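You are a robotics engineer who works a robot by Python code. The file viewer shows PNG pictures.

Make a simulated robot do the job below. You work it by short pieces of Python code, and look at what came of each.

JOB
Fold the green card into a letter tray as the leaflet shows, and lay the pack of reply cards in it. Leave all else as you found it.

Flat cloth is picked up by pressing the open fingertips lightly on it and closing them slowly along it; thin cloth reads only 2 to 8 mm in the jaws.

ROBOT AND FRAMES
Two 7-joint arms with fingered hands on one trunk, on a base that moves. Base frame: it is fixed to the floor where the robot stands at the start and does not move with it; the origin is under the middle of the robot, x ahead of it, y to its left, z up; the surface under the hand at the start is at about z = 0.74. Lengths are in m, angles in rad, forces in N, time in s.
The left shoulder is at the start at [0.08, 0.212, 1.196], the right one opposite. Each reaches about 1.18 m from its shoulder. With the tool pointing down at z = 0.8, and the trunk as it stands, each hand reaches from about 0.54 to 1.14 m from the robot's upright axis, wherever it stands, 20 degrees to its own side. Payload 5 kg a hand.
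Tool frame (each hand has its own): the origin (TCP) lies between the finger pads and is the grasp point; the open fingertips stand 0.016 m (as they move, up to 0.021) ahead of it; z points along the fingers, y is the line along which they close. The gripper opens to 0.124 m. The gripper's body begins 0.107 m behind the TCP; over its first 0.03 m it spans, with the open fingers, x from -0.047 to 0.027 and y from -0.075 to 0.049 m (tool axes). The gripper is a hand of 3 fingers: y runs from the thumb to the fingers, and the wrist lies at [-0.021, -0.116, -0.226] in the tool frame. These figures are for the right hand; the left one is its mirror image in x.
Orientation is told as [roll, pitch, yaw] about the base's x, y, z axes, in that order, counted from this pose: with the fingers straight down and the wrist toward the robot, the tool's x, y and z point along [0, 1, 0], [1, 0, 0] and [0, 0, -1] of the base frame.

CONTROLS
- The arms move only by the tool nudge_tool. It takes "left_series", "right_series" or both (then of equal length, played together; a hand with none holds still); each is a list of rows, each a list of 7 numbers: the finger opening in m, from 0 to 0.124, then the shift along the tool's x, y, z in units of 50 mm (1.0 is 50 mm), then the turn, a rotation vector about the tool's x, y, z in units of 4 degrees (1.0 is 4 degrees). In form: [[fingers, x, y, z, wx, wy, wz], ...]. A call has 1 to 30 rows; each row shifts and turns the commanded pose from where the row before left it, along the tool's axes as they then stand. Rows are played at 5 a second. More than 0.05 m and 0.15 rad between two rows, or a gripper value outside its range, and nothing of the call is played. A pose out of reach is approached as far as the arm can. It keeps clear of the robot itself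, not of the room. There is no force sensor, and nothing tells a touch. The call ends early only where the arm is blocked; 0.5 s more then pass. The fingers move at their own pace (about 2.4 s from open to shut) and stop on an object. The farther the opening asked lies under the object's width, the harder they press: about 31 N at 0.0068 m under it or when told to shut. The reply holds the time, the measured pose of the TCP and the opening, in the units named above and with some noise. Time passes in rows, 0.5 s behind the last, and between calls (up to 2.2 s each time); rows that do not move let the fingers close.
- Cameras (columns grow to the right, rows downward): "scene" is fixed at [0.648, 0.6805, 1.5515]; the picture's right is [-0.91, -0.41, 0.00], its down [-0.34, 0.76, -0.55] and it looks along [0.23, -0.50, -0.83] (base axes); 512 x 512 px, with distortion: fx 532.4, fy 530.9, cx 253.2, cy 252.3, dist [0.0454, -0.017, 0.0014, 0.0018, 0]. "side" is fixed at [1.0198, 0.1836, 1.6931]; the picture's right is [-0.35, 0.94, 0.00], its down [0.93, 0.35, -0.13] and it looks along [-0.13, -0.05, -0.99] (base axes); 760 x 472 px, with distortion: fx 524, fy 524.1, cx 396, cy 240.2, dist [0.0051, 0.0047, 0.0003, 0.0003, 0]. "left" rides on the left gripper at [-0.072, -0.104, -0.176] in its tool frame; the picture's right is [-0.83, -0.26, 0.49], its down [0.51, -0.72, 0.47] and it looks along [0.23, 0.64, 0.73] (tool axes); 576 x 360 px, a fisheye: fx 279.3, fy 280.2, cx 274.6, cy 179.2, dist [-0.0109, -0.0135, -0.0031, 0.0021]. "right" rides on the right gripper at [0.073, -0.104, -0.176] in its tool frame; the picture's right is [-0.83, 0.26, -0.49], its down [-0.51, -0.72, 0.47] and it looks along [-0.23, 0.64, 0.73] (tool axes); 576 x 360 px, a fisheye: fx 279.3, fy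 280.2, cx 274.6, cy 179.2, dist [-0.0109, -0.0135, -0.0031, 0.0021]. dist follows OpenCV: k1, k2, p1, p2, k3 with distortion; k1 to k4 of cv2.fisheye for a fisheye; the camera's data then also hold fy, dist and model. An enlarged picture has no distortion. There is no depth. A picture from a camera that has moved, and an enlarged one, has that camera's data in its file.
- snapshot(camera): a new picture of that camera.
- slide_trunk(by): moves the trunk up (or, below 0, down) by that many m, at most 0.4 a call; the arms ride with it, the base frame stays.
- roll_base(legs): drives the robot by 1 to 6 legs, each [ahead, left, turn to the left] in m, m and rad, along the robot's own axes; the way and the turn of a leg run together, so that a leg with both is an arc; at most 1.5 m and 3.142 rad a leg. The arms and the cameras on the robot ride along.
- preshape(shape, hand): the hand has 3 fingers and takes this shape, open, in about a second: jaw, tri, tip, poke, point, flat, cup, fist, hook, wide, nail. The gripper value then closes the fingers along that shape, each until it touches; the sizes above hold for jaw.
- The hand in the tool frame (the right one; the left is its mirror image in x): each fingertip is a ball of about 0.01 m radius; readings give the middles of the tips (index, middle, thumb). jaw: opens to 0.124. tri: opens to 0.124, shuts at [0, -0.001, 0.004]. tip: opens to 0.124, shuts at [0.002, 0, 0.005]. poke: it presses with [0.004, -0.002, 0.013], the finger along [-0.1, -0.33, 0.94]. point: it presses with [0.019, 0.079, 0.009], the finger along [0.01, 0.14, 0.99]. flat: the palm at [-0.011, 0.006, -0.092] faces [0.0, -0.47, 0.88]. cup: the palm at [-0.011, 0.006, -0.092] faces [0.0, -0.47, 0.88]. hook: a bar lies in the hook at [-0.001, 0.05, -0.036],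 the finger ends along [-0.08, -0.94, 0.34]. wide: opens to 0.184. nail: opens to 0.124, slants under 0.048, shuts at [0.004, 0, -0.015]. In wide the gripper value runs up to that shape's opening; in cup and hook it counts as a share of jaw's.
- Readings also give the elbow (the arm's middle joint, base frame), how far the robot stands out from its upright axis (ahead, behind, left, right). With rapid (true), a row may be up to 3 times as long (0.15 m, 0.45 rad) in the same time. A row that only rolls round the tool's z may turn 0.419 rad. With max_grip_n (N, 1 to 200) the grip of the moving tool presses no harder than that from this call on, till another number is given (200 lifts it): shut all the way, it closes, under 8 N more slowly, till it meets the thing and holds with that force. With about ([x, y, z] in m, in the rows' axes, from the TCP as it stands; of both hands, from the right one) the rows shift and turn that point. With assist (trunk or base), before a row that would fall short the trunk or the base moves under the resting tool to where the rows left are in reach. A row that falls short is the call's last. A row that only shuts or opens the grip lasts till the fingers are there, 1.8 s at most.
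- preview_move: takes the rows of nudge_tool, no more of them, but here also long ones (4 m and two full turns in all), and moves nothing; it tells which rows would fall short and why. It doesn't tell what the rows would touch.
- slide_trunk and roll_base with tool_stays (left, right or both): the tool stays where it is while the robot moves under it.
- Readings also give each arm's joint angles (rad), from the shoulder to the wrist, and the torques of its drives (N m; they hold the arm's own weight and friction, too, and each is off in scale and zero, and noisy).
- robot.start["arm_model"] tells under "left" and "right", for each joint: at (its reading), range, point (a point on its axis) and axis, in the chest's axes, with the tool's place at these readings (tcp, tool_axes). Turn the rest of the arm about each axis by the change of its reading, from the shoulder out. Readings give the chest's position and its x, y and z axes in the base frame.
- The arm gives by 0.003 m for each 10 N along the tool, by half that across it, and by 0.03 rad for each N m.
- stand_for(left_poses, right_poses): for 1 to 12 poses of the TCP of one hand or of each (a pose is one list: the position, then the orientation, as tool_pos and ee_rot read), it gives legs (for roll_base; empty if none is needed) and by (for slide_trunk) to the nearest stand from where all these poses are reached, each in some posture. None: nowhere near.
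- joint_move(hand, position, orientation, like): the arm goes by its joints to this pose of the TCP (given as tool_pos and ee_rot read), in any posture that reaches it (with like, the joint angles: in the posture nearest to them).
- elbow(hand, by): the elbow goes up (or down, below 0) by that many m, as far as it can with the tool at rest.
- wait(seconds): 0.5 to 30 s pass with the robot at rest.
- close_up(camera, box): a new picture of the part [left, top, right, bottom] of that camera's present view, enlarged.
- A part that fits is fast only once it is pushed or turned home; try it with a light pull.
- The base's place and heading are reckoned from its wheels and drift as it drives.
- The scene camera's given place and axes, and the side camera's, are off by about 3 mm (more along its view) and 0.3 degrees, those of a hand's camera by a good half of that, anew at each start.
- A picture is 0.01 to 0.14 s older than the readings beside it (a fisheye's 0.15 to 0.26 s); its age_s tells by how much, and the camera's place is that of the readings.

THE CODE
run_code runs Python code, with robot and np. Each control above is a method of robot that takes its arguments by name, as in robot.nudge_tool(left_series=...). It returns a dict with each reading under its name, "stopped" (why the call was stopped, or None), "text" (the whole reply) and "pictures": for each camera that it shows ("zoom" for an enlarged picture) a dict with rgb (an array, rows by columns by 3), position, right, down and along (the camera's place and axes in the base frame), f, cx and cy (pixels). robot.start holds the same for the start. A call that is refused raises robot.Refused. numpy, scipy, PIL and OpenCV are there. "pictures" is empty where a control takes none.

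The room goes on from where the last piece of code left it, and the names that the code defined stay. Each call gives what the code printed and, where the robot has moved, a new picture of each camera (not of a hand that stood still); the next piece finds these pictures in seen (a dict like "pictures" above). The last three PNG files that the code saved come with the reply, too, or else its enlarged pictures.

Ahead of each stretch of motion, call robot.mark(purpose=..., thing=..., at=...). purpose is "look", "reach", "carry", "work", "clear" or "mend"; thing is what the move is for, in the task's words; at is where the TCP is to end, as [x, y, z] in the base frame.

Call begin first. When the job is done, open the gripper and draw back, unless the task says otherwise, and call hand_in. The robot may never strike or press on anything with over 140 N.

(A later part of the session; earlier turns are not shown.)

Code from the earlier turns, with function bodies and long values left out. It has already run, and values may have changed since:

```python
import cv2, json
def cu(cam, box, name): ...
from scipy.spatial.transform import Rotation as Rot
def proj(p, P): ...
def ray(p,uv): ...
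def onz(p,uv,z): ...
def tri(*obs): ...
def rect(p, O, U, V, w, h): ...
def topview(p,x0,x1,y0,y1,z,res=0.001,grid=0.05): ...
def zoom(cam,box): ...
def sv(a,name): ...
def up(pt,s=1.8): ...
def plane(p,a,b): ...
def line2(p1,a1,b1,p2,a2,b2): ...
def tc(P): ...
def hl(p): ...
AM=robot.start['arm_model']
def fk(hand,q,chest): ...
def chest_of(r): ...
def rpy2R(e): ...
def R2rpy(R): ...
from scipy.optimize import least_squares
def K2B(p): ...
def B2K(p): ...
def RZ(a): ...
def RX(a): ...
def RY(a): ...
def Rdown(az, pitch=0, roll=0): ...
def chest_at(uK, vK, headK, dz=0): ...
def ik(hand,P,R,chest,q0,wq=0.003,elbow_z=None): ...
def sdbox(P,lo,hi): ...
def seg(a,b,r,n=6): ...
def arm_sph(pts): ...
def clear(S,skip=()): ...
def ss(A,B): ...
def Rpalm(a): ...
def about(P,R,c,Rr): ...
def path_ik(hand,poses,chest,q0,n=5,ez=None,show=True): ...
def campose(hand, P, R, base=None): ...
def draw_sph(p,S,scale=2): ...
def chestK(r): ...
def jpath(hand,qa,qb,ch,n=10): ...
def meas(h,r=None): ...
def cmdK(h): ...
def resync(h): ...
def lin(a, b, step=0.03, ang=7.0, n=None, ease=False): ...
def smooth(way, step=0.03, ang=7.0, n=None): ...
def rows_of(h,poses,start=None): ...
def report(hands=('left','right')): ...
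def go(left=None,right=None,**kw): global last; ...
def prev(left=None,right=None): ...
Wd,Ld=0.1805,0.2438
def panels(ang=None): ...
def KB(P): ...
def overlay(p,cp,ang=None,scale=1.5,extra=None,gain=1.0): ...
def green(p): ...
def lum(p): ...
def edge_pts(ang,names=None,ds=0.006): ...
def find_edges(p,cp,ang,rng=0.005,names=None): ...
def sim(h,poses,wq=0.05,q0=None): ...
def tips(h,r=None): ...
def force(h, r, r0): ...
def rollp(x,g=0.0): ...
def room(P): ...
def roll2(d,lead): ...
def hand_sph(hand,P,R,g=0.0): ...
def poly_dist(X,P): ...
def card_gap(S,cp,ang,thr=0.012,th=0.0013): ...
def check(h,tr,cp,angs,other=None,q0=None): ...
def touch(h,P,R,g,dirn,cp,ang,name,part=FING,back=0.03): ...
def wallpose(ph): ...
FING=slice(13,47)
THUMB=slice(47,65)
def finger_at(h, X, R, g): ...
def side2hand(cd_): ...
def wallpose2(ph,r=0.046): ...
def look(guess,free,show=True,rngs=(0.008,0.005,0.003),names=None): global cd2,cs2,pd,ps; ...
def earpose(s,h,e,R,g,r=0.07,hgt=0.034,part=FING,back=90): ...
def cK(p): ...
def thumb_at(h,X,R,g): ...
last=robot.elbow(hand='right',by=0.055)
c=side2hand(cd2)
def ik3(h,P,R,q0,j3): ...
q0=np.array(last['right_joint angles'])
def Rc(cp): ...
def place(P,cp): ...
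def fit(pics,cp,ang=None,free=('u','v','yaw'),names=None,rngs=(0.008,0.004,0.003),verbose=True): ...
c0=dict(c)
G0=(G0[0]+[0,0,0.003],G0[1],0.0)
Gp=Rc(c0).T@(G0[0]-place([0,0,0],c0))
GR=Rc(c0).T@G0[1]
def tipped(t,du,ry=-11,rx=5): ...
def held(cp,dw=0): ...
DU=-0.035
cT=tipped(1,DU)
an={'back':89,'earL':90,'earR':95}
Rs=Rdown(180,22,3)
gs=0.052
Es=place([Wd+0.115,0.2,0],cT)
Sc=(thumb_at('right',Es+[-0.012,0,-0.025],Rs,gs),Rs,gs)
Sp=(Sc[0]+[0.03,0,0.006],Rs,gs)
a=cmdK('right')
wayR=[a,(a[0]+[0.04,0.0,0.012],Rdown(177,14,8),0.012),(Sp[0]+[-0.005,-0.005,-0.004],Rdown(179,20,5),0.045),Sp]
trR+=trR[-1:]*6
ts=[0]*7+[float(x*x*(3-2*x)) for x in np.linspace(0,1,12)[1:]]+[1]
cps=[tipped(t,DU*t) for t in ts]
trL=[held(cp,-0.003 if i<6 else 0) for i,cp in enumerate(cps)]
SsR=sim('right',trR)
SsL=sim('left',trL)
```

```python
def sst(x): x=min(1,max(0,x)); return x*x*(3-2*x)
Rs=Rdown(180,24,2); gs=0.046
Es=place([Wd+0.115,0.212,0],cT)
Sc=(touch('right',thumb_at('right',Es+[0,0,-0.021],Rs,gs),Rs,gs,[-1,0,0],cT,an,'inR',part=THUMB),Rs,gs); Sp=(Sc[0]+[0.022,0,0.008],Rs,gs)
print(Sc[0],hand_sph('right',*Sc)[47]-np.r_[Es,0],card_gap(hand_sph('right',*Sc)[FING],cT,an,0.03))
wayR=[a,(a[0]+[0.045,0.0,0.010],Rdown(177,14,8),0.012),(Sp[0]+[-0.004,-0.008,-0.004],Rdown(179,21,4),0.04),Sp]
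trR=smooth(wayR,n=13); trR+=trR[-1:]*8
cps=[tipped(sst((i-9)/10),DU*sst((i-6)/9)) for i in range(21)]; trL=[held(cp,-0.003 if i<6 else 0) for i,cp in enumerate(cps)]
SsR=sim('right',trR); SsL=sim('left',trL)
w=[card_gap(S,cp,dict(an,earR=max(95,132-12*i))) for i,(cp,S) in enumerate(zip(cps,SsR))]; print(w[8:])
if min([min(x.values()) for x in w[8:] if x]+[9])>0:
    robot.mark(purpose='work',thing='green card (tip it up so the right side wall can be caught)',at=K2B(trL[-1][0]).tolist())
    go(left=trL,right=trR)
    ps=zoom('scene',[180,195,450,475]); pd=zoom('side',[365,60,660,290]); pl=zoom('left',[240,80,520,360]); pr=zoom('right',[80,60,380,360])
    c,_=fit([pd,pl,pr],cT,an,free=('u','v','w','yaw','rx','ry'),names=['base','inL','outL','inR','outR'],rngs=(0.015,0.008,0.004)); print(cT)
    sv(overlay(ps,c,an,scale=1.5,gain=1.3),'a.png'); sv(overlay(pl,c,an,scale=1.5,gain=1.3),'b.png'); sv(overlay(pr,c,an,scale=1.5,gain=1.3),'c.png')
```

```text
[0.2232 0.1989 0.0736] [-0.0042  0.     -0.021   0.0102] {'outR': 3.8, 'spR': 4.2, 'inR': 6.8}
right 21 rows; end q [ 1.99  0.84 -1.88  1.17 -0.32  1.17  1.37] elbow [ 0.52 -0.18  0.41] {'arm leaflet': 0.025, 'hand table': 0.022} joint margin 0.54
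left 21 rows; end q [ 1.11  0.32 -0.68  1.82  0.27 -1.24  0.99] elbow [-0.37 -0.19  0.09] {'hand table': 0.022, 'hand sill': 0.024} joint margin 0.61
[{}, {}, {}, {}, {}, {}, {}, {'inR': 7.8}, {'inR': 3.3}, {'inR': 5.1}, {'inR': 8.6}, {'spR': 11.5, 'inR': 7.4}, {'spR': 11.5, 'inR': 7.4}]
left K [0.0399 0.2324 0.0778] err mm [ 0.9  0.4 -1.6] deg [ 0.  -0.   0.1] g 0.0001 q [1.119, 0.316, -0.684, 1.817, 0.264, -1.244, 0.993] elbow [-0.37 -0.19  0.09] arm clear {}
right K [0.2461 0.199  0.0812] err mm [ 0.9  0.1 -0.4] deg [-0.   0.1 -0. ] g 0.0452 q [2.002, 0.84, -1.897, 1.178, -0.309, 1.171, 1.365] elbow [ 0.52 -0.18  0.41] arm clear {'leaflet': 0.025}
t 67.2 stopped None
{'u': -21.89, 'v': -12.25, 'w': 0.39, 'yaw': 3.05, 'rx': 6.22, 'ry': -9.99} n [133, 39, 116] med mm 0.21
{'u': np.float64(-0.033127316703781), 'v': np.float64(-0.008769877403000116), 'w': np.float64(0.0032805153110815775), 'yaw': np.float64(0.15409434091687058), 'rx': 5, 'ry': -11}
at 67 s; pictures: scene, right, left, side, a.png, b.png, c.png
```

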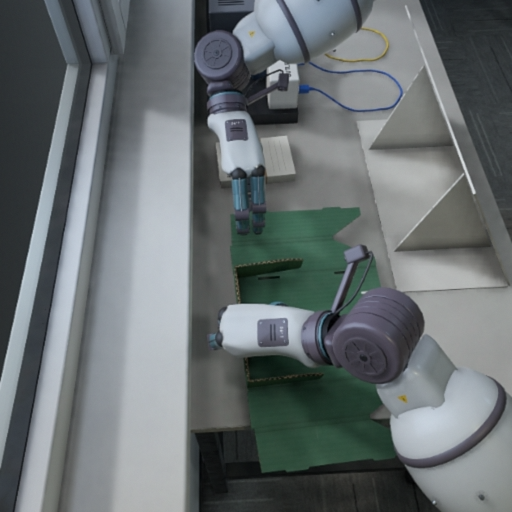

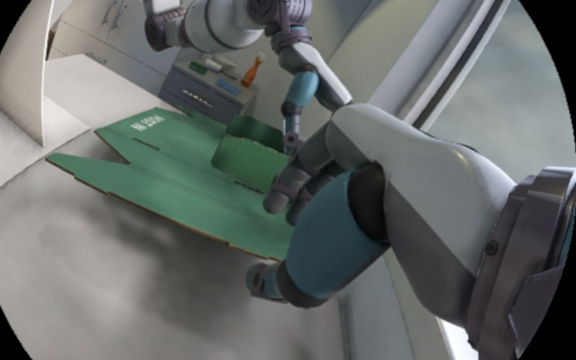

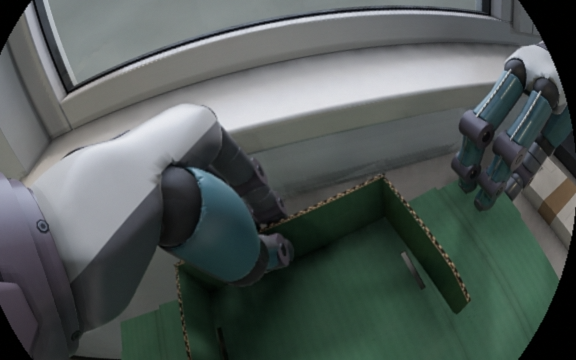

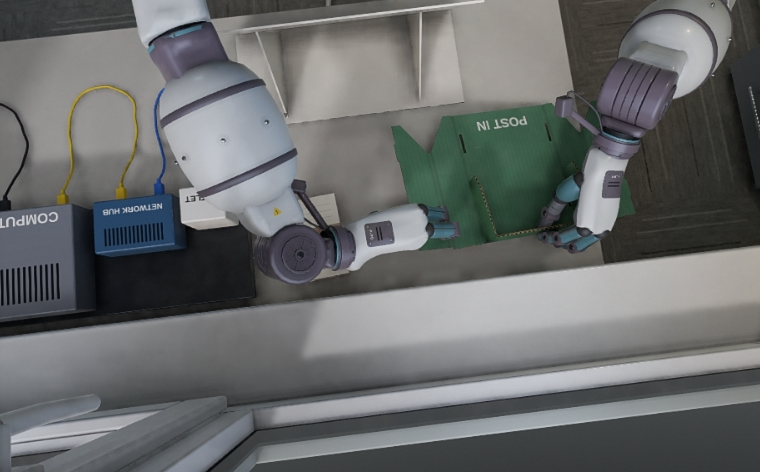

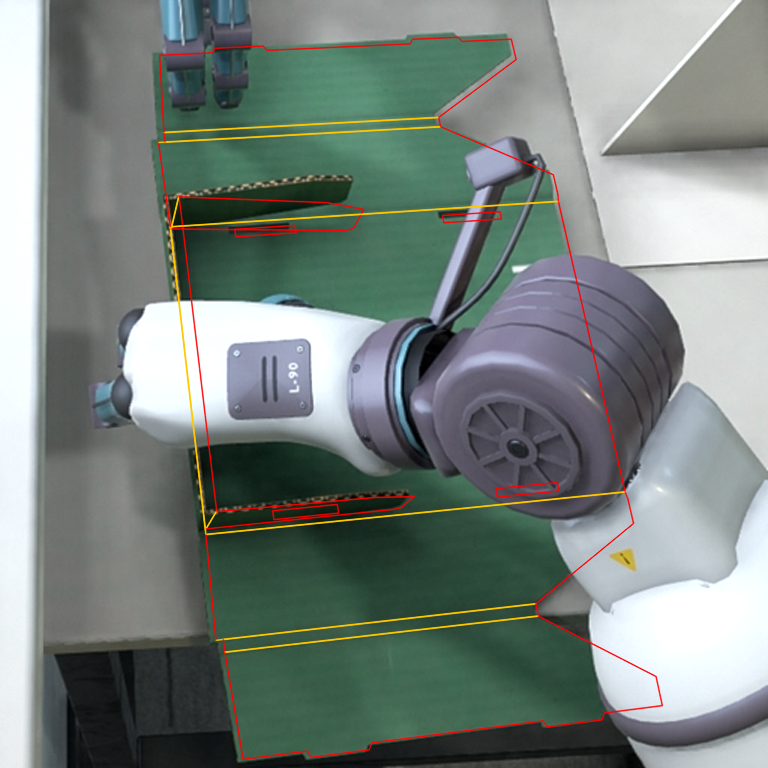

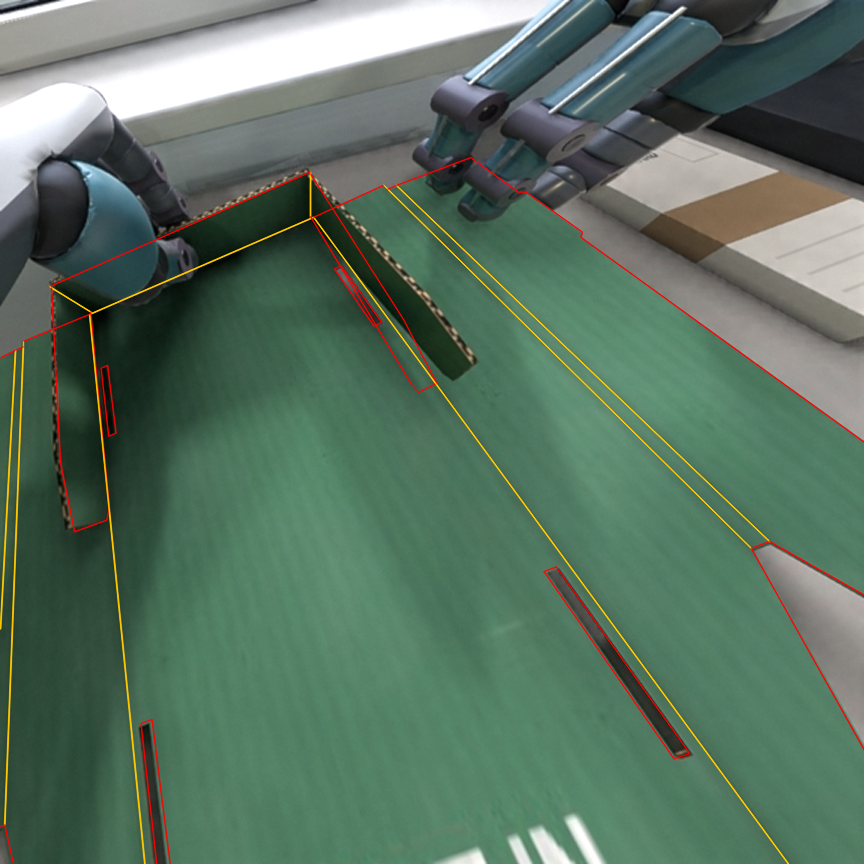

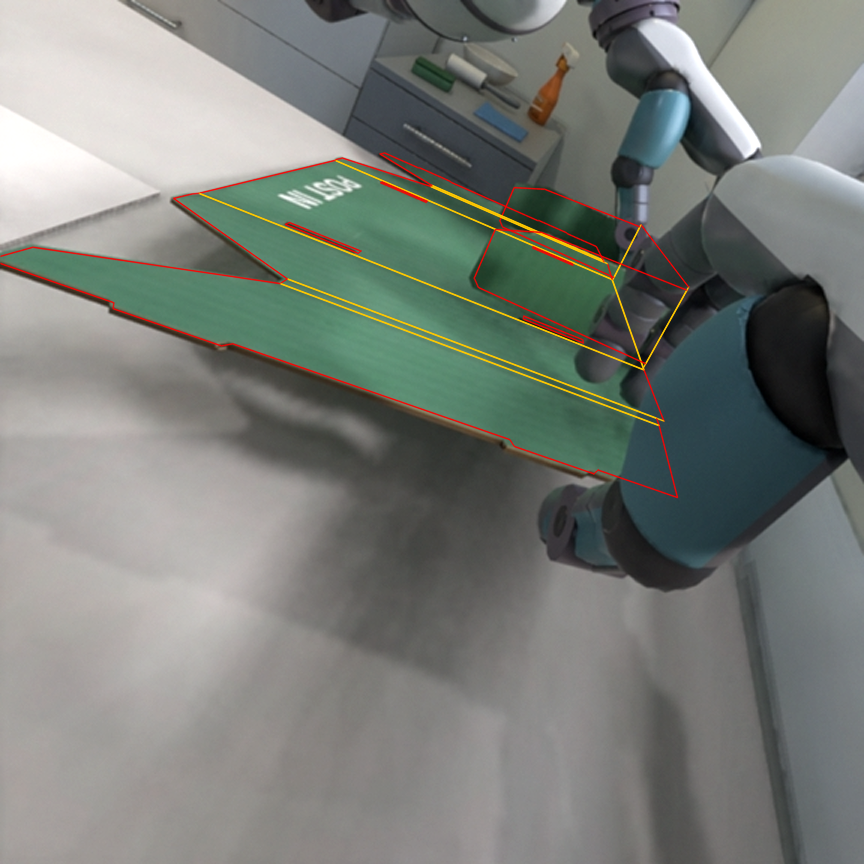

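```python
from scipy.optimize import minimize
LA,LB,LC_=55.3,6.5,53.2
MY=np.array([0.2,0.143,0.143]); TY=np.radians(36)
def chain(th,tab=0):
    a=np.cumsum(th); d=np.c_[-np.cos(a),np.sin(a)]   # x inward, y up, mm
    return np.vstack([[0,0],np.cumsum(d*np.array([LA,LB,LC_+tab])[:,None],0)])
def segd(X,a,b):
    d=b-a; t=np.clip((X-a)@d/(d@d),0,1); return np.linalg.norm(X-a-t[:,None]*d,axis=1)
def to2d(S,cp,s):
    Q=(S[:,:3]-place([0,0,0],cp))@Rc(cp); x=Q[:,0] if s=='L' else Wd-Q[:,0]
    return np.c_[x,Q[:,2],S[:,3]]*1000
def wing_sim(s,h,tr,cps,th0=(0,0,0),p0=(0,0,0),amax=90.5,sub=4,ty=TY,plot=None,verbose=True):
    th=np.radians(np.array(th0,float)); p=np.radians(np.array(p0,float)); k=MY/ty; out=[]; prevS=None; frames=[]
    for i,t in enumerate(tr):
        cp=cps[i] if isinstance(cps,list) else cps
        S1=to2d(hand_sph(h,*t),cp,s)[4:]; S1=np.delete(S1,[4,5,6,7,8],0)
        for f in (np.linspace(0,1,sub+1)[1:] if prevS is not None else [1]):
            S=S1 if prevS is None else prevS+(S1-prevS)*f
            def pen(x):
                C=chain(x); return [np.maximum(0,S[:,2]+1.25-segd(S[:,:2],C[j],C[j+1])) for j in range(3)]
            def E(x):
                e=np.abs(x-p); el=np.where(e<ty,0.5*k*e*e,MY*(e-ty/2)+0.5*0.1*k*(e-ty)**2).sum()
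                e2=sum((q.max()**2) for q in pen(x))*0.5*0.004+0.5*30*max(0,x[0]-np.radians(amax))**2
                T=chain(x,3.2)[3]; fl=1.25 if T[0]>7.9 else -1.2
                if T[0]>0: e2+=0.5*0.01*max(0,fl-T[1])**2
                return el+e2
            r=minimize(E,th,method='L-BFGS-B',bounds=[(x-0.12,x+0.12) for x in th],options=dict(ftol=1e-12,gtol=1e-7)); r=minimize(E,r.x,method='L-BFGS-B',bounds=[(x-0.12,x+0.12) for x in r.x],options=dict(ftol=1e-12,gtol=1e-7))
            th=r.x; e=th-p; p=p+np.sign(e)*np.maximum(0,np.abs(e)-ty)*0.9
        prevS=S1; pn=np.max(pen(th),0); out.append(np.degrees(th)); frames.append((chain(th,3.2),S1))
        if verbose: print(i,np.round(np.degrees(th)),'tab',np.round(chain(th,3.2)[3],1),'N fing %.1f thumb %.1f palm %.1f'%(4*pn[4:38].max(),4*pn[38:].max(),4*pn[:4].max()))
    if plot:
        idx=np.unique(np.linspace(0,len(tr)-1,12).astype(int)); im=np.full((3*330,4*380,3),255,np.uint8)
        for n,i in enumerate(idx):
            C,S=frames[i]; o=np.array([(n%4)*380+230,(n//4)*330+300]); f=lambda X:tuple(int(v) for v in o+np.array([X[0],-X[1]])*1.6)
            cv2.line(im,f([0,0]),f([90,0]),(0,120,0),3); cv2.line(im,f([2.5,3]),f([2.5,52]),(150,150,0),1)
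            for j in range(3): cv2.line(im,f(C[j]),f(C[j+1]),(0,160,0),3)
            for q in S: cv2.circle(im,f(q),int(q[2]*1.6),(60,60,200),1)
            cv2.putText(im,str(i),f([-130,160]),0,0.7,(0,0,0))
        sv(im,plot)
    return out,np.degrees(p)
cM=dict(c); cF=dict(c0,yaw=1.8); d=place(Gp,tipped(0,DU))-place(Gp,cF); cF['u']+=d[0]; cF['v']+=d[1]; print(cF)
def cmix(a_,b_,t): return {k:a_.get(k,0)+(b_.get(k,0)-a_.get(k,0))*t for k in ('u','v','w','yaw','rx','ry')}
an={'back':88,'earL':89,'earR':85}
Rs=RZ(2)@Rdown(180,24,2); Es=place([Wd+0.115,0.208,0],cM)
Sc=(touch('right',thumb_at('right',Es+[0,0,-0.021],Rs,gs),Rs,gs,[-1,0,0],cM,an,'inR',part=THUMB),Rs,gs)
X0=hand_sph('right',*Sc)[47,:3]; print('edge',Es,'thumb',X0, 'in flat card',(X0-place([0,0,0],cF))@Rc(cF))
def thumbpose(x,w,pi,g,v=0.205,ro=3): 
    R=RZ(cF['yaw'])@Rdown(180,pi,ro); return (thumb_at('right',place([Wd+x,v,w],cF),R,g),R,g)
key=[Sc,thumbpose(0.095,0.056,23,0.046),thumbpose(0.070,0.055,21,0.046),thumbpose(0.040,0.050,18,0.04,0.2,5),thumbpose(0.0115,0.044,15,0.028,0.195,6)]
trR=lin(cmdK('right'),Sc,n=3)+lin(key[0],key[1],n=4)+lin(key[1],key[2],n=5)+lin(key[2],key[3],n=4)+lin(key[3],key[4],n=5)
ts=[0,0,0]+[sst(x) for x in np.linspace(0,1,10)[1:]]+[1]*9
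cps=[cmix(cM,cF,t) for t in ts]; trL=[held(tipped(1-t,DU),-0.0035*sst((i-10)/3)) for i,t in enumerate(ts)]
angs,pl_=wing_sim('R','right',trR,cps,plot='a.png'); print(pl_)
SsR=sim('right',trR); SsL=sim('left',trL); print([round(ss(x,y),3) for x,y in zip(SsR,SsL)][-6:])
print([{k:x for k,x in card_gap(S,cp,dict(an,earR=88)).items() if k in('earR','back')} for S,cp in zip(SsR,cps)][10:])
```

```text
{'u': np.float64(-0.02555622468070301), 'v': np.float64(-0.010623517606384794), 'w': -0.0006, 'yaw': 1.8}
edge [0.258  0.2042 0.0739] thumb [0.2554 0.2042 0.0529] in flat card [0.2876 0.2059 0.0535]
0 [0. 0. 0.] tab [-118.2    0. ] N fing 0.0 thumb 0.0 palm 0.0
1 [0. 0. 0.] tab [-118.2    0. ] N fing 0.0 thumb 0.0 palm 0.0
2 [0. 0. 0.] tab [-118.2    0. ] N fing 0.0 thumb 0.0 palm 0.0
3 [1. 1. 1.] tab [-118.1    5. ] N fing 0.0 thumb 0.1 palm 0.0
4 [4. 3. 3.] tab [-117.    15.3] N fing 0.0 thumb 0.3 palm 0.0
5 [8. 6. 5.] tab [-114.5   27.3] N fing 0.0 thumb 0.4 palm 0.0
6 [11.  9.  8.] tab [-110.    39.8] N fing 0.0 thumb 0.6 palm 0.0
7 [ 1. -0. -0.] tab [-118.2    1.5] N fing 0.0 thumb 0.0 palm 0.0
8 [-0. -0. -0.] tab [-118.2   -0. ] N fing 0.0 thumb 0.0 palm 0.0
9 [-0. -0. -0.] tab [-118.2   -0. ] N fing 0.0 thumb 0.0 palm 0.0
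10 [-0. -0. -0.] tab [-118.2   -0. ] N fing 0.0 thumb 0.0 palm 0.0
11 [-0. -0. -0.] tab [-118.2   -0. ] N fing 0.0 thumb 0.0 palm 0.0
12 [-0. -0. -0.] tab [-118.2   -0. ] N fing 0.0 thumb 0.0 palm 0.0
13 [-0. -0. -0.] tab [-118.2   -0. ] N fing 0.0 thumb 0.0 palm 0.0
14 [-0. -0. -0.] tab [-118.2   -0. ] N fing 0.0 thumb 0.0 palm 0.0
15 [-0. -0. -0.] tab [-118.2   -0. ] N fing 0.0 thumb 0.0 palm 0.0
16 [-0. -0. -0.] tab [-118.2   -0. ] N fing 0.0 thumb 0.0 palm 0.0
17 [-0. -0. -0.] tab [-118.2   -0. ] N fing 0.0 thumb 0.0 palm 0.0
18 [-0. -0. -0.] tab [-118.2   -0. ] N fing 0.0 thumb 0.0 palm 0.0
19 [-0. -0. -0.] tab [-118.2   -0. ] N fing 0.0 thumb 0.0 palm 0.0
20 [-0. -0. -0.] tab [-118.2   -0. ] N fing 0.0 thumb 0.0 palm 0.0
[0. 0. 0.]
right 21 rows; end q [ 2.07  0.7  -2.    1.29 -0.42  1.    1.56] elbow [ 0.47 -0.13  0.42] {'arm leaflet': 0.025, 'hand sill': 0.037, 'hand table': 0.036} joint margin 0.56
left 21 rows; end q [ 1.19  0.26 -0.77  1.7   0.22 -1.38  0.95] elbow [-0.34 -0.16  0.1 ] {'hand sill': 0.025, 'hand table': 0.022} joint margin 0.62
[0.064, 0.059, 0.055, 0.051, 0.047, 0.042]
[{}, {}, {'earR': 11.3}, {'earR': 8.7}, {'earR': 8.4}, {'earR': 10.3}, {'earR': 11.7}, {}, {}, {'earR': 6.5}, {'earR': 0.7}]
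at 67 s; pictures: a.png
```

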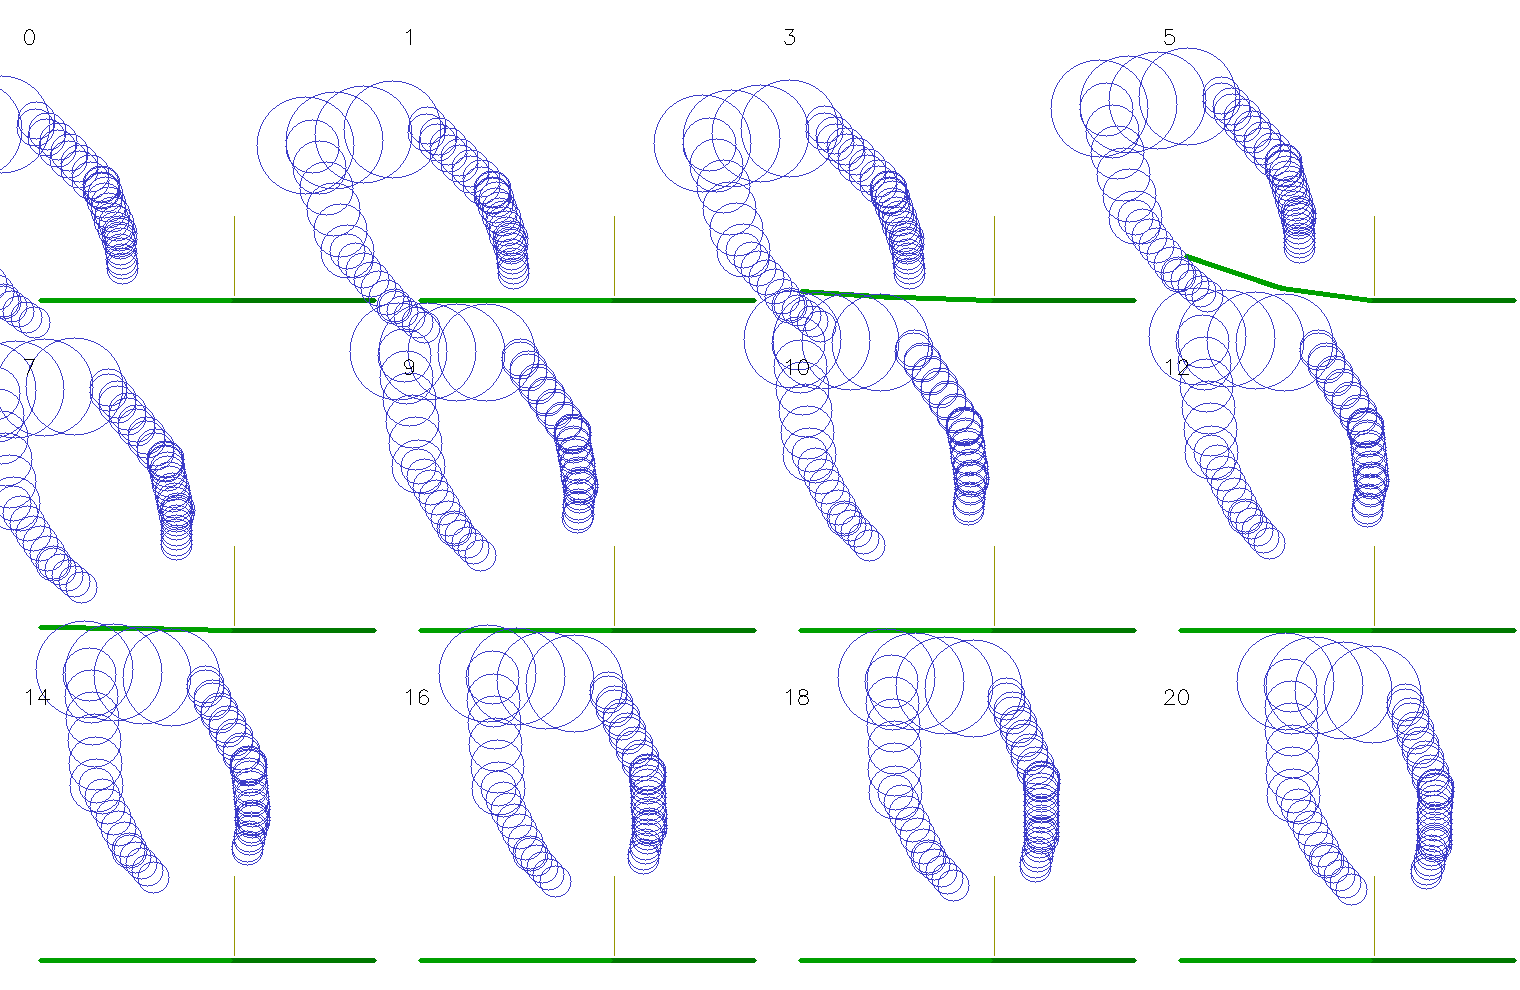

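```python
from scipy.interpolate import PchipInterpolator
X0c=(X0-place([0,0,0],cM))@Rc(cM); print(X0c-[Wd,0,0])
def thumbpose(x,w,pi,g,v,ro,cp): 
    R=RZ(cF['yaw'])@Rdown(180,pi,ro); return (thumb_at('right',place([Wd+x,v,w],cp),R,g),R,g)
#      x      w     pitch g     v    roll  lowered
KEY=np.array([[X0c[0]-Wd,X0c[2],24,0.046,0.208,2,0],[0.094,-0.006,24,0.046,0.208,2,0.2],[0.080,0.012,23,0.046,0.208,3,0.5],[0.064,0.029,22,0.046,0.206,4,0.85],[0.048,0.040,20,0.044,0.204,5,1],[0.030,0.046,18,0.038,0.2,6,1],[0.0115,0.046,17,0.030,0.195,6,1]])
F=PchipInterpolator(np.arange(len(KEY)),KEY); sam=F(np.r_[np.linspace(0,len(KEY)-1,19)[1:],len(KEY)-1])
ts=[0,0,0]+[float(r[6]) for r in sam]; cps=[cmix(cM,cF,t) for t in ts]
trR=lin(cmdK('right'),Sc,n=3)+[thumbpose(*r[:6],cp) for r,cp in zip(sam,cps[3:])]
trL=[held(tipped(1-t,DU),-0.0035*sst((i-12)/4)) for i,t in enumerate(ts)]
angs,pl_=wing_sim('R','right',trR,cps,plot='a.png'); print(pl_)
SsR=sim('right',trR); SsL=sim('left',trL); print([round(ss(x,y),3) for x,y in zip(SsR,SsL)][-6:])
print([{k:x for k,x in card_gap(S,cp,dict(an,earR=88)).items() if k in('earR','back')} for S,cp in zip(SsR,cps)][6:]); print([np.round(t[0],3).tolist() for t in trR[::3]])
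```

```text
[ 0.1089  0.2059 -0.0201]
0 [0. 0. 0.] tab [-118.2    0. ] N fing 0.0 thumb 0.0 palm 0.0
1 [0. 0. 0.] tab [-118.2    0. ] N fing 0.0 thumb 0.0 palm 0.0
2 [0. 0. 0.] tab [-118.2    0. ] N fing 0.0 thumb 0.0 palm 0.0
3 [2. 2. 1.] tab [-117.9    8. ] N fing 0.0 thumb 0.1 palm 0.0
4 [5. 4. 3.] tab [-116.5   18.2] N fing 0.0 thumb 0.3 palm 0.0
5 [8. 6. 5.] tab [-114.3   27.8] N fing 0.0 thumb 0.5 palm 0.0
6 [11.  8.  7.] tab [-111.3   36.8] N fing 0.0 thumb 0.6 palm 0.0
7 [13. 11. 10.] tab [-107.1   45.8] N fing 0.0 thumb 0.8 palm 0.0
8 [16. 13. 11.] tab [-102.1   54.5] N fing 0.0 thumb 0.9 palm 0.0
9 [19. 15. 13.] tab [-96.4  62.5] N fing 0.0 thumb 1.0 palm 0.0
10 [22. 16. 14.] tab [-90.2  70. ] N fing 0.0 thumb 1.2 palm 0.0
11 [30. 14. 11.] tab [-85.4  77.8] N fing 0.0 thumb 2.3 palm 0.0
12 [37. 12.  7.] tab [-80.   84.8] N fing 0.0 thumb 1.8 palm 0.0
13 [43. 10.  5.] tab [-74.6  90.6] N fing 0.0 thumb 1.5 palm 0.0
14 [49.  7.  3.] tab [-68.5  95.8] N fing 0.0 thumb 1.8 palm 0.0
15 [56.  4.  2.] tab [-61.7 100.7] N fing 0.0 thumb 2.4 palm 0.0
16 [62.  1.  0.] tab [-54.5 104.9] N fing 0.0 thumb 1.9 palm 0.0
17 [68. -0. -0.] tab [-43.6 109.9] N fing 0.0 thumb 2.1 palm 0.0
18 [74. -0. -0.] tab [-32.1 113.7] N fing 0.0 thumb 3.9 palm 0.0
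19 [81. -0. -0.] tab [-18.3 116.8] N fing 0.0 thumb 4.2 palm 0.0
20 [89. -0. -0.] tab [ -2.9 118.2] N fing 0.0 thumb 4.3 palm 0.0
21 [89. -0. -0.] tab [ -2.9 118.2] N fing 0.0 thumb 4.3 palm 0.0
[52.5958  0.      0.    ]
right 22 rows; end q [ 2.05  0.71 -1.98  1.28 -0.39  1.01  1.54] elbow [ 0.48 -0.13  0.42] {'arm leaflet': 0.025, 'hand sill': 0.029, 'hand table': 0.031} joint margin 0.58
left 22 rows; end q [ 1.19  0.26 -0.77  1.7   0.22 -1.38  0.95] elbow [-0.34 -0.16  0.1 ] {'hand sill': 0.025, 'hand table': 0.022} joint margin 0.62
[0.059, 0.055, 0.05, 0.046, 0.043, 0.043]
[{}, {}, {'earR': 10.6}, {'earR': 4.7}, {'back': 11.7, 'earR': -1.6}, {'back': 11.1, 'earR': -6.6}, {'back': 11.4, 'earR': -7.3}, {'earR': -2.8}, {'earR': 2.0}, {'earR': 6.7}, {'earR': 10.9}, {}, {}, {'earR': 7.0}, {'earR': 0.7}, {'earR': 0.7}]
[[0.239, 0.201, 0.078], [0.221, 0.206, 0.069], [0.206, 0.205, 0.066], [0.192, 0.205, 0.059], [0.177, 0.202, 0.053], [0.162, 0.2, 0.056], [0.147, 0.195, 0.057], [0.137, 0.191, 0.056]]
at 67 s; pictures: a.png
```

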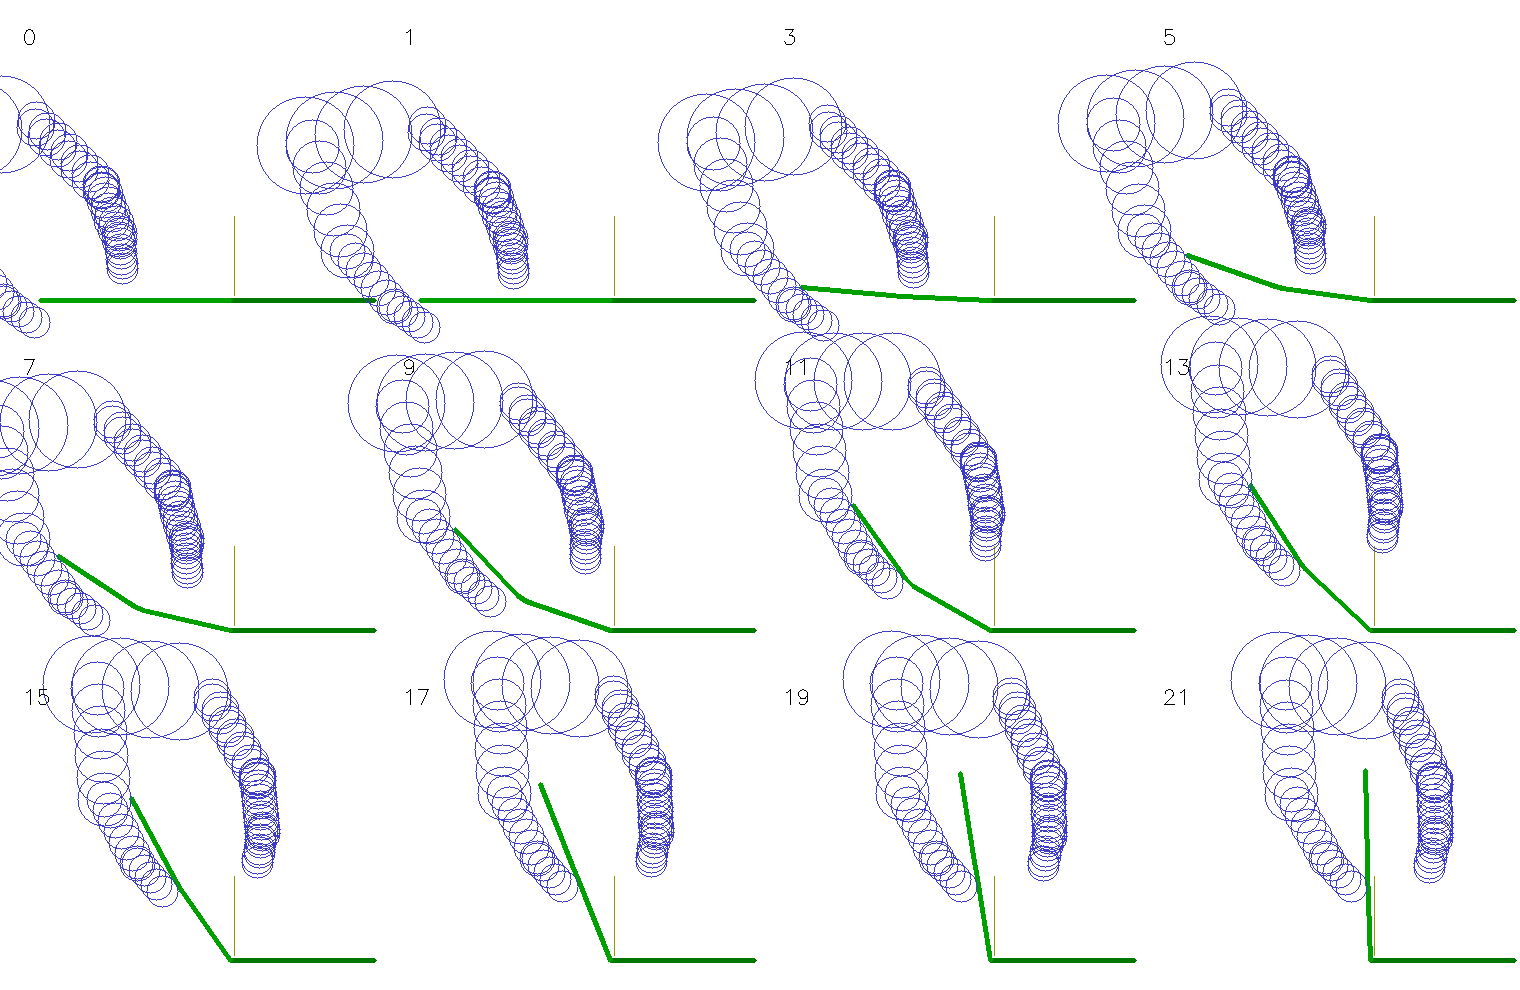

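```python
KEY=np.array([[X0c[0]-Wd,X0c[2],24,0.046,0.208,2,0],[0.094,-0.005,24,0.042,0.208,2,0.2],[0.079,0.016,24,0.036,0.208,2,0.5],[0.062,0.036,24,0.034,0.206,2,0.85],[0.046,0.047,22,0.036,0.204,3,1],[0.029,0.050,20,0.036,0.2,4,1],[0.0115,0.047,19,0.032,0.195,5,1]])
F=PchipInterpolator(np.arange(len(KEY)),KEY); sam=F(np.r_[np.linspace(0,len(KEY)-1,19)[1:],len(KEY)-1])
ts=[0,0,0]+[float(r[6]) for r in sam]; cps=[cmix(cM,cF,t) for t in ts]
trR=lin(cmdK('right'),Sc,n=3)+[thumbpose(*r[:6],cp) for r,cp in zip(sam,cps[3:])]
trL=[held(tipped(1-t,DU),-0.0035*sst((i-11)/3)) for i,t in enumerate(ts)]
angs,pl_=wing_sim('R','right',trR,cps,verbose=False); print(np.round(angs[::2]).tolist())
SsR=sim('right',trR); g_=[card_gap(S,cp,dict(an,earR=88)).get('earR',12) for S,cp in zip(SsR,cps)]; print(g_)
if angs[14][0]>40 and min(g_)>-1:
    robot.mark(purpose='work',thing='green card (step 4: raise the right side wall)',at=K2B(trR[-1][0]).tolist())
    go(left=trL[:15],right=trR[:15])
    an2=dict(an,AR=angs[14][0],BR=angs[14][1],CR=angs[14][2])
    ps=zoom('scene',[180,195,450,475]); pd=zoom('side',[365,60,660,290]); pl=zoom('left',[240,80,520,360]); pr=zoom('right',[80,60,380,360])
    c,an3=fit([pd,pl,pr],cF,an2,free=('u','v','w','yaw','rx','ry','AR','BR'),names=['base','inL','outL','inR','outR'],rngs=(0.015,0.008,0.004)); print(cF,an2)
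    sv(overlay(ps,c,an3,scale=1.5,gain=1.3),'a.png'); sv(overlay(pl,c,an3,scale=1.5,gain=1.3),'b.png'); sv(overlay(pr,c,an3,scale=1.5,gain=1.3),'c.png')
```

```text
[[0.0, 0.0, 0.0], [0.0, 0.0, 0.0], [5.0, 4.0, 3.0], [11.0, 8.0, 7.0], [16.0, 12.0, 11.0], [29.0, 11.0, 8.0], [42.0, 9.0, 4.0], [54.0, 6.0, 1.0], [65.0, 4.0, -0.0], [76.0, -0.0, -0.0], [89.0, -0.0, -0.0]]
right 22 rows; end q [ 2.04  0.72 -1.96  1.29 -0.37  1.01  1.51] elbow [ 0.48 -0.14  0.41] {'arm leaflet': 0.024, 'hand sill': 0.034, 'hand table': 0.038} joint margin 0.60
[12, 12, 12, 12, 12, 12, 12, 12, 12, 12, 8.0, 4.0, 1.3, 1.6, 4.0, 7.3, 11.5, 12, 12, 6.7, 0.7, 0.7]
left K [0.0486 0.238  0.0367] err mm [-0.  -0.1  0.8] deg [ 0.2 -0.3 -0.3] g 0.0001 q [1.187, 0.264, -0.77, 1.696, 0.227, -1.368, 0.946] elbow [-0.34 -0.16  0.1 ] arm clear {}
right K [0.1709 0.1997 0.0602] err mm [ 1.5 -0.7 -0. ] deg [ 0.1  0.3 -0. ] g 0.0347 q [1.984, 0.754, -1.901, 1.223, -0.346, 1.073, 1.421] elbow [ 0.49 -0.15  0.4 ] arm clear {'leaflet': 0.028}
t 70.7 stopped None
{'u': -46.31, 'v': -4.14, 'w': -3.06, 'yaw': -3.05, 'rx': 0.64, 'ry': 0.56, 'AR': 49.06, 'BR': 7.4} n [121, 21, 92] med mm 0.34
{'u': np.float64(-0.02555622468070301), 'v': np.float64(-0.010623517606384794), 'w': -0.0006, 'yaw': 1.8} {'back': 88, 'earL': 89, 'earR': 85, 'AR': np.float64(54.304546506984735), 'BR': np.float64(6.225805716765192), 'CR': np.float64(0.9334697350618693)}
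at 71 s; pictures: scene, right, left, side, a.png, b.png, c.png
```

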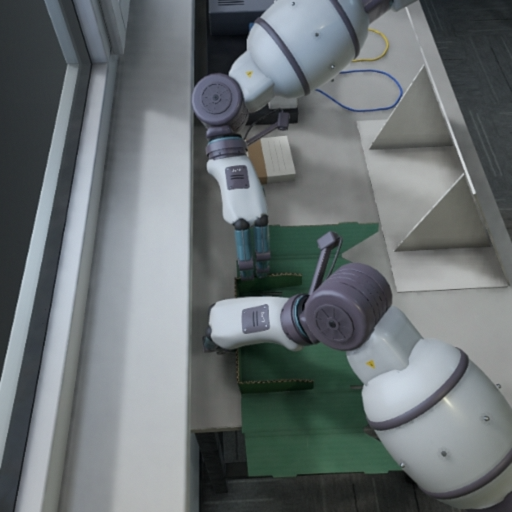

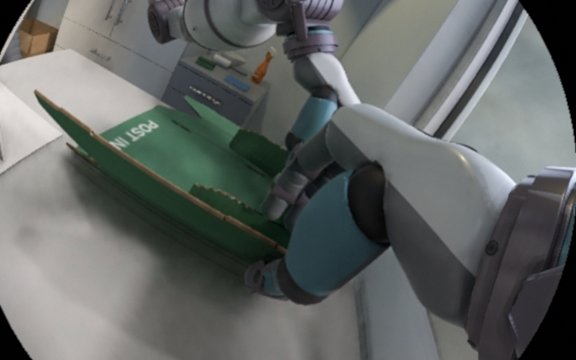

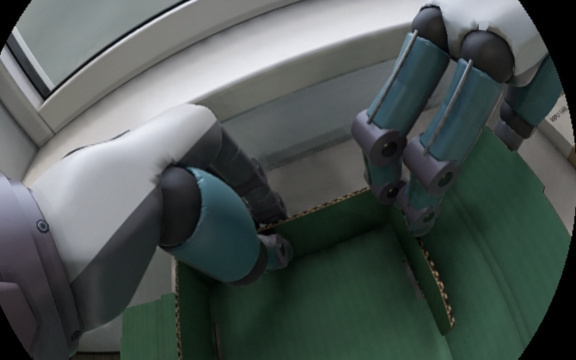

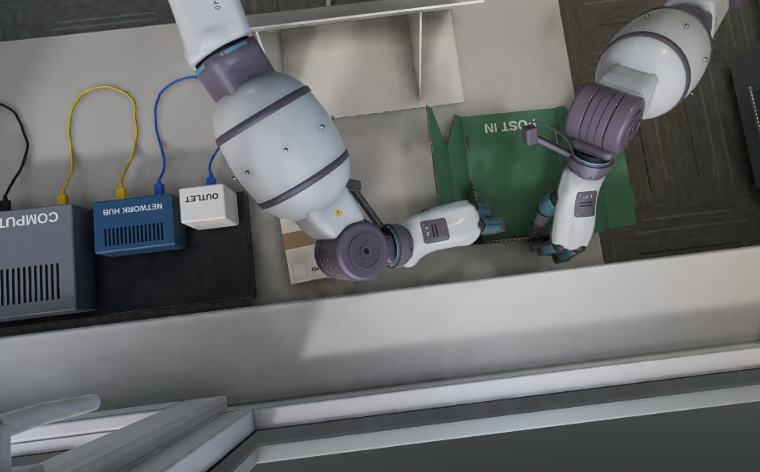

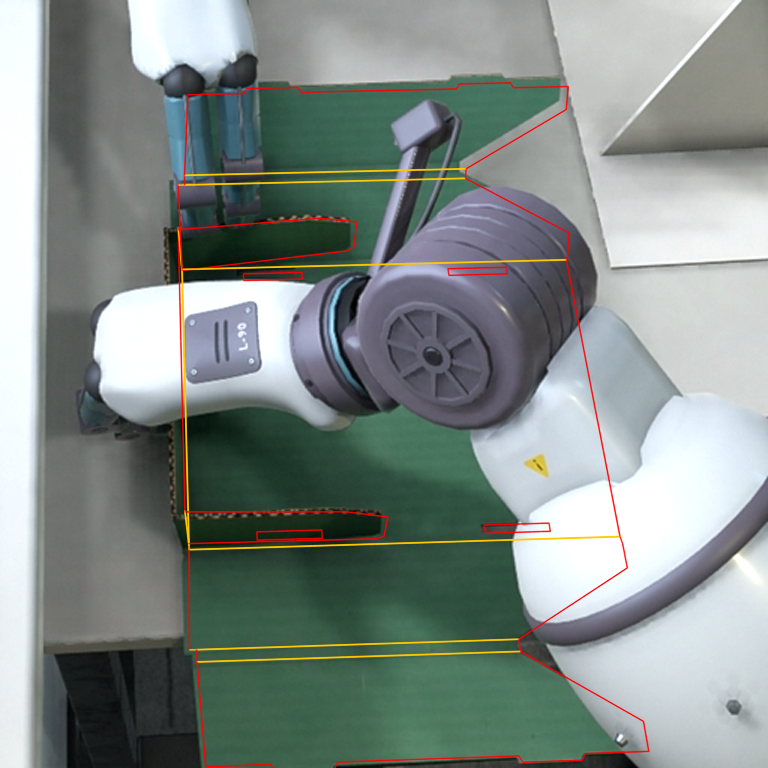

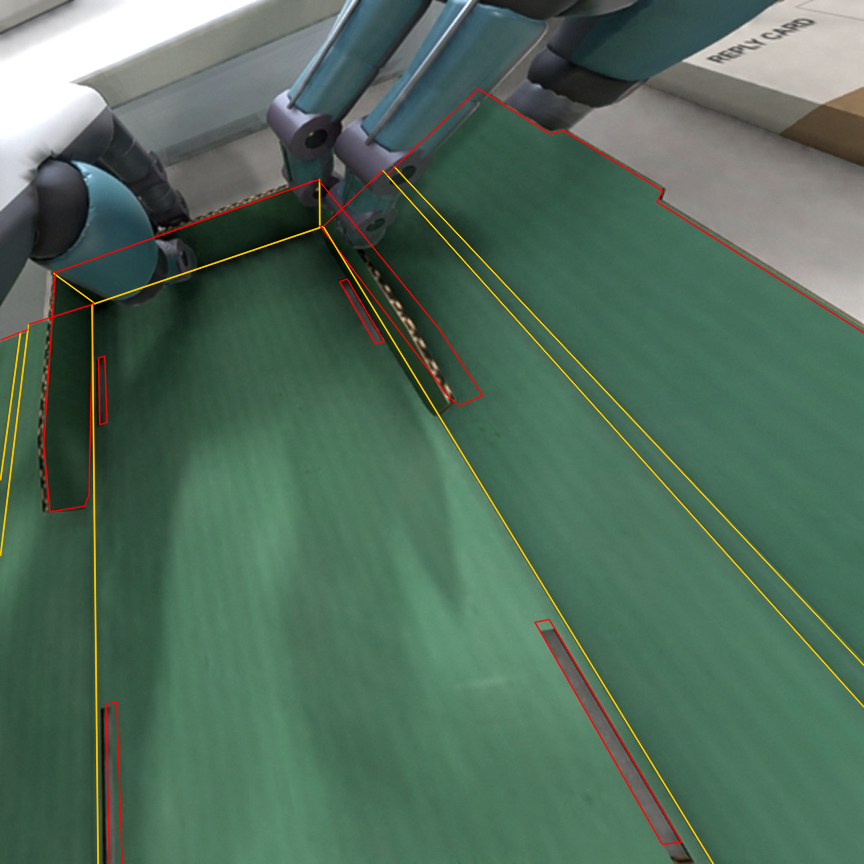

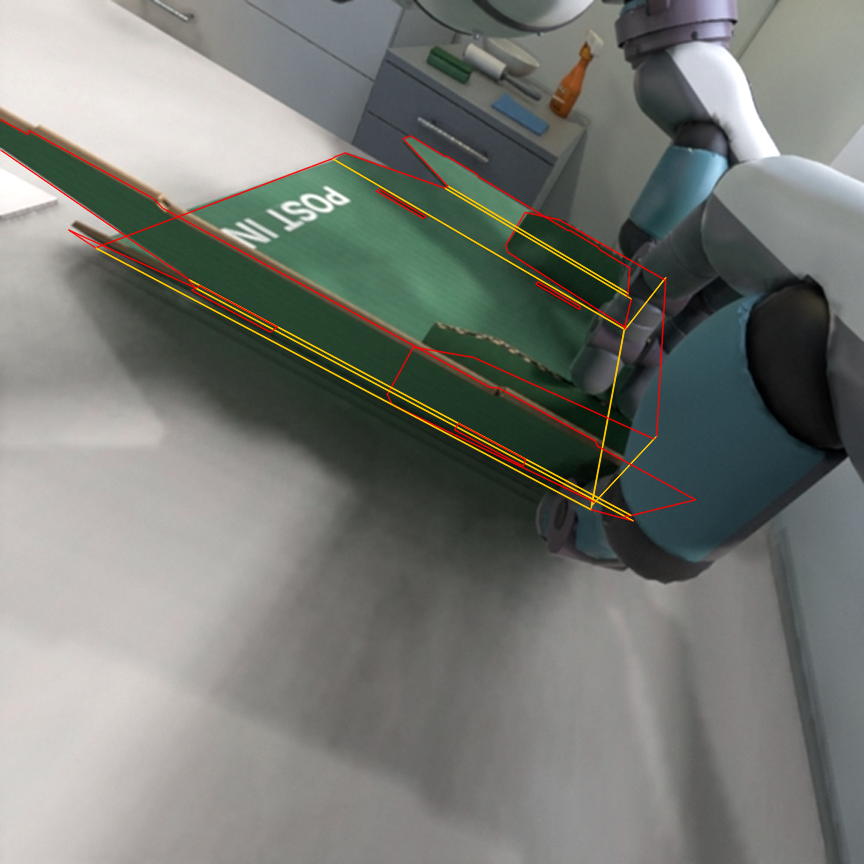

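```python
cd2,_=fit([pd],c|dict(w=0,rx=0,ry=0),an3,names=['base','inL','outL']); cF=side2hand(cd2); c=dict(cF); print(cF)
X=hand_sph('right',*cmdK('right'))[47,:3]; Xc=(X-place([0,0,0],cF))@Rc(cF); print(Xc-[Wd,0,0])
key=[cmdK('right'),thumbpose(0.030,0.050,21,0.036,0.211,3,cF),thumbpose(0.0095,0.047,20,0.036,0.211,3,cF)]
trR=[key[0]]+smooth(key,n=8); trR+=trR[-1:]*3
aL=cmdK('left'); trL=[(aL[0]+[0,0,-0.003],aL[1],0.0)]*len(trR)
SL=np.vstack([hand_sph('left',*aL),arm_sph(fk('left',last['left_joint angles'],chestK(last))[2])])
check('right',trR,cF,dict(an,earR=90,AR=45),SL)
go(left=trL,right=trR)
an2=dict(an,earR=90,AR=88)
ps=zoom('scene',[180,195,450,475]); pd=zoom('side',[365,60,660,290]); pl=zoom('left',[240,80,520,360]); pr=zoom('right',[80,60,380,360])
cd2,_=fit([pd],cd2,an2,names=['base','inL','outL'],rngs=(0.015,0.008,0.004)); c=side2hand(cd2)
_,an3=fit([pl,pr],c,an2,free=('AR',),names=['inR','outR'],rngs=(0.015,0.008,0.004))
sv(overlay(pd,cd2,an3,scale=1.4,gain=1.3),'a.png'); sv(overlay(pl,c,an3,scale=1.5,gain=1.3),'b.png'); sv(overlay(pr,c,an3,scale=1.5,gain=1.3),'c.png')
```

```text
{'u': -45.17, 'v': -3.42, 'yaw': -2.75} n [66] med mm 0.22
{'u': -0.04657096358031886, 'v': -0.0037238364686621255, 'w': -0.0006, 'yaw': -2.8767212318995443}
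[0.0499 0.216  0.047 ]
right 12 rows; end q [ 2.02  0.74 -1.93  1.33 -0.37  0.91  1.52] elbow [ 0.49 -0.15  0.41] {'arm leaflet': 0.03, 'hand table': 0.039, 'hand sill': 0.037} joint margin 0.63
  card gaps (mm,row) {'back': (9.3, 8), 'earR': (0.5, 8), 'outR': (-1.4, 2), 'spR': (-6.7, 1), 'inR': (-12.6, 0)} other arm 0.034
left K [0.0484 0.2386 0.036 ] err mm [-0.2  0.6  3.1] deg [ 0.4 -0.2 -0.1] g 0.0001 q [1.187, 0.262, -0.771, 1.691, 0.22, -1.367, 0.949] elbow [-0.34 -0.16  0.1 ] arm clear {}
right K [0.1291 0.1995 0.062 ] err mm [0.7 0.  2.6] deg [0.1 0.1 0.2] g 0.0339 q [2.03, 0.742, -1.951, 1.328, -0.358, 0.904, 1.515] elbow [ 0.49 -0.15  0.41] arm clear {'leaflet': 0.04}
t 73.9 stopped None
{'u': -46.79, 'v': -3.15, 'yaw': -2.89} n [64] med mm 0.26
{'AR': 91.87} n [17, 17] med mm 0.44
at 74 s; pictures: scene, right, side, a.png, b.png, c.png
```

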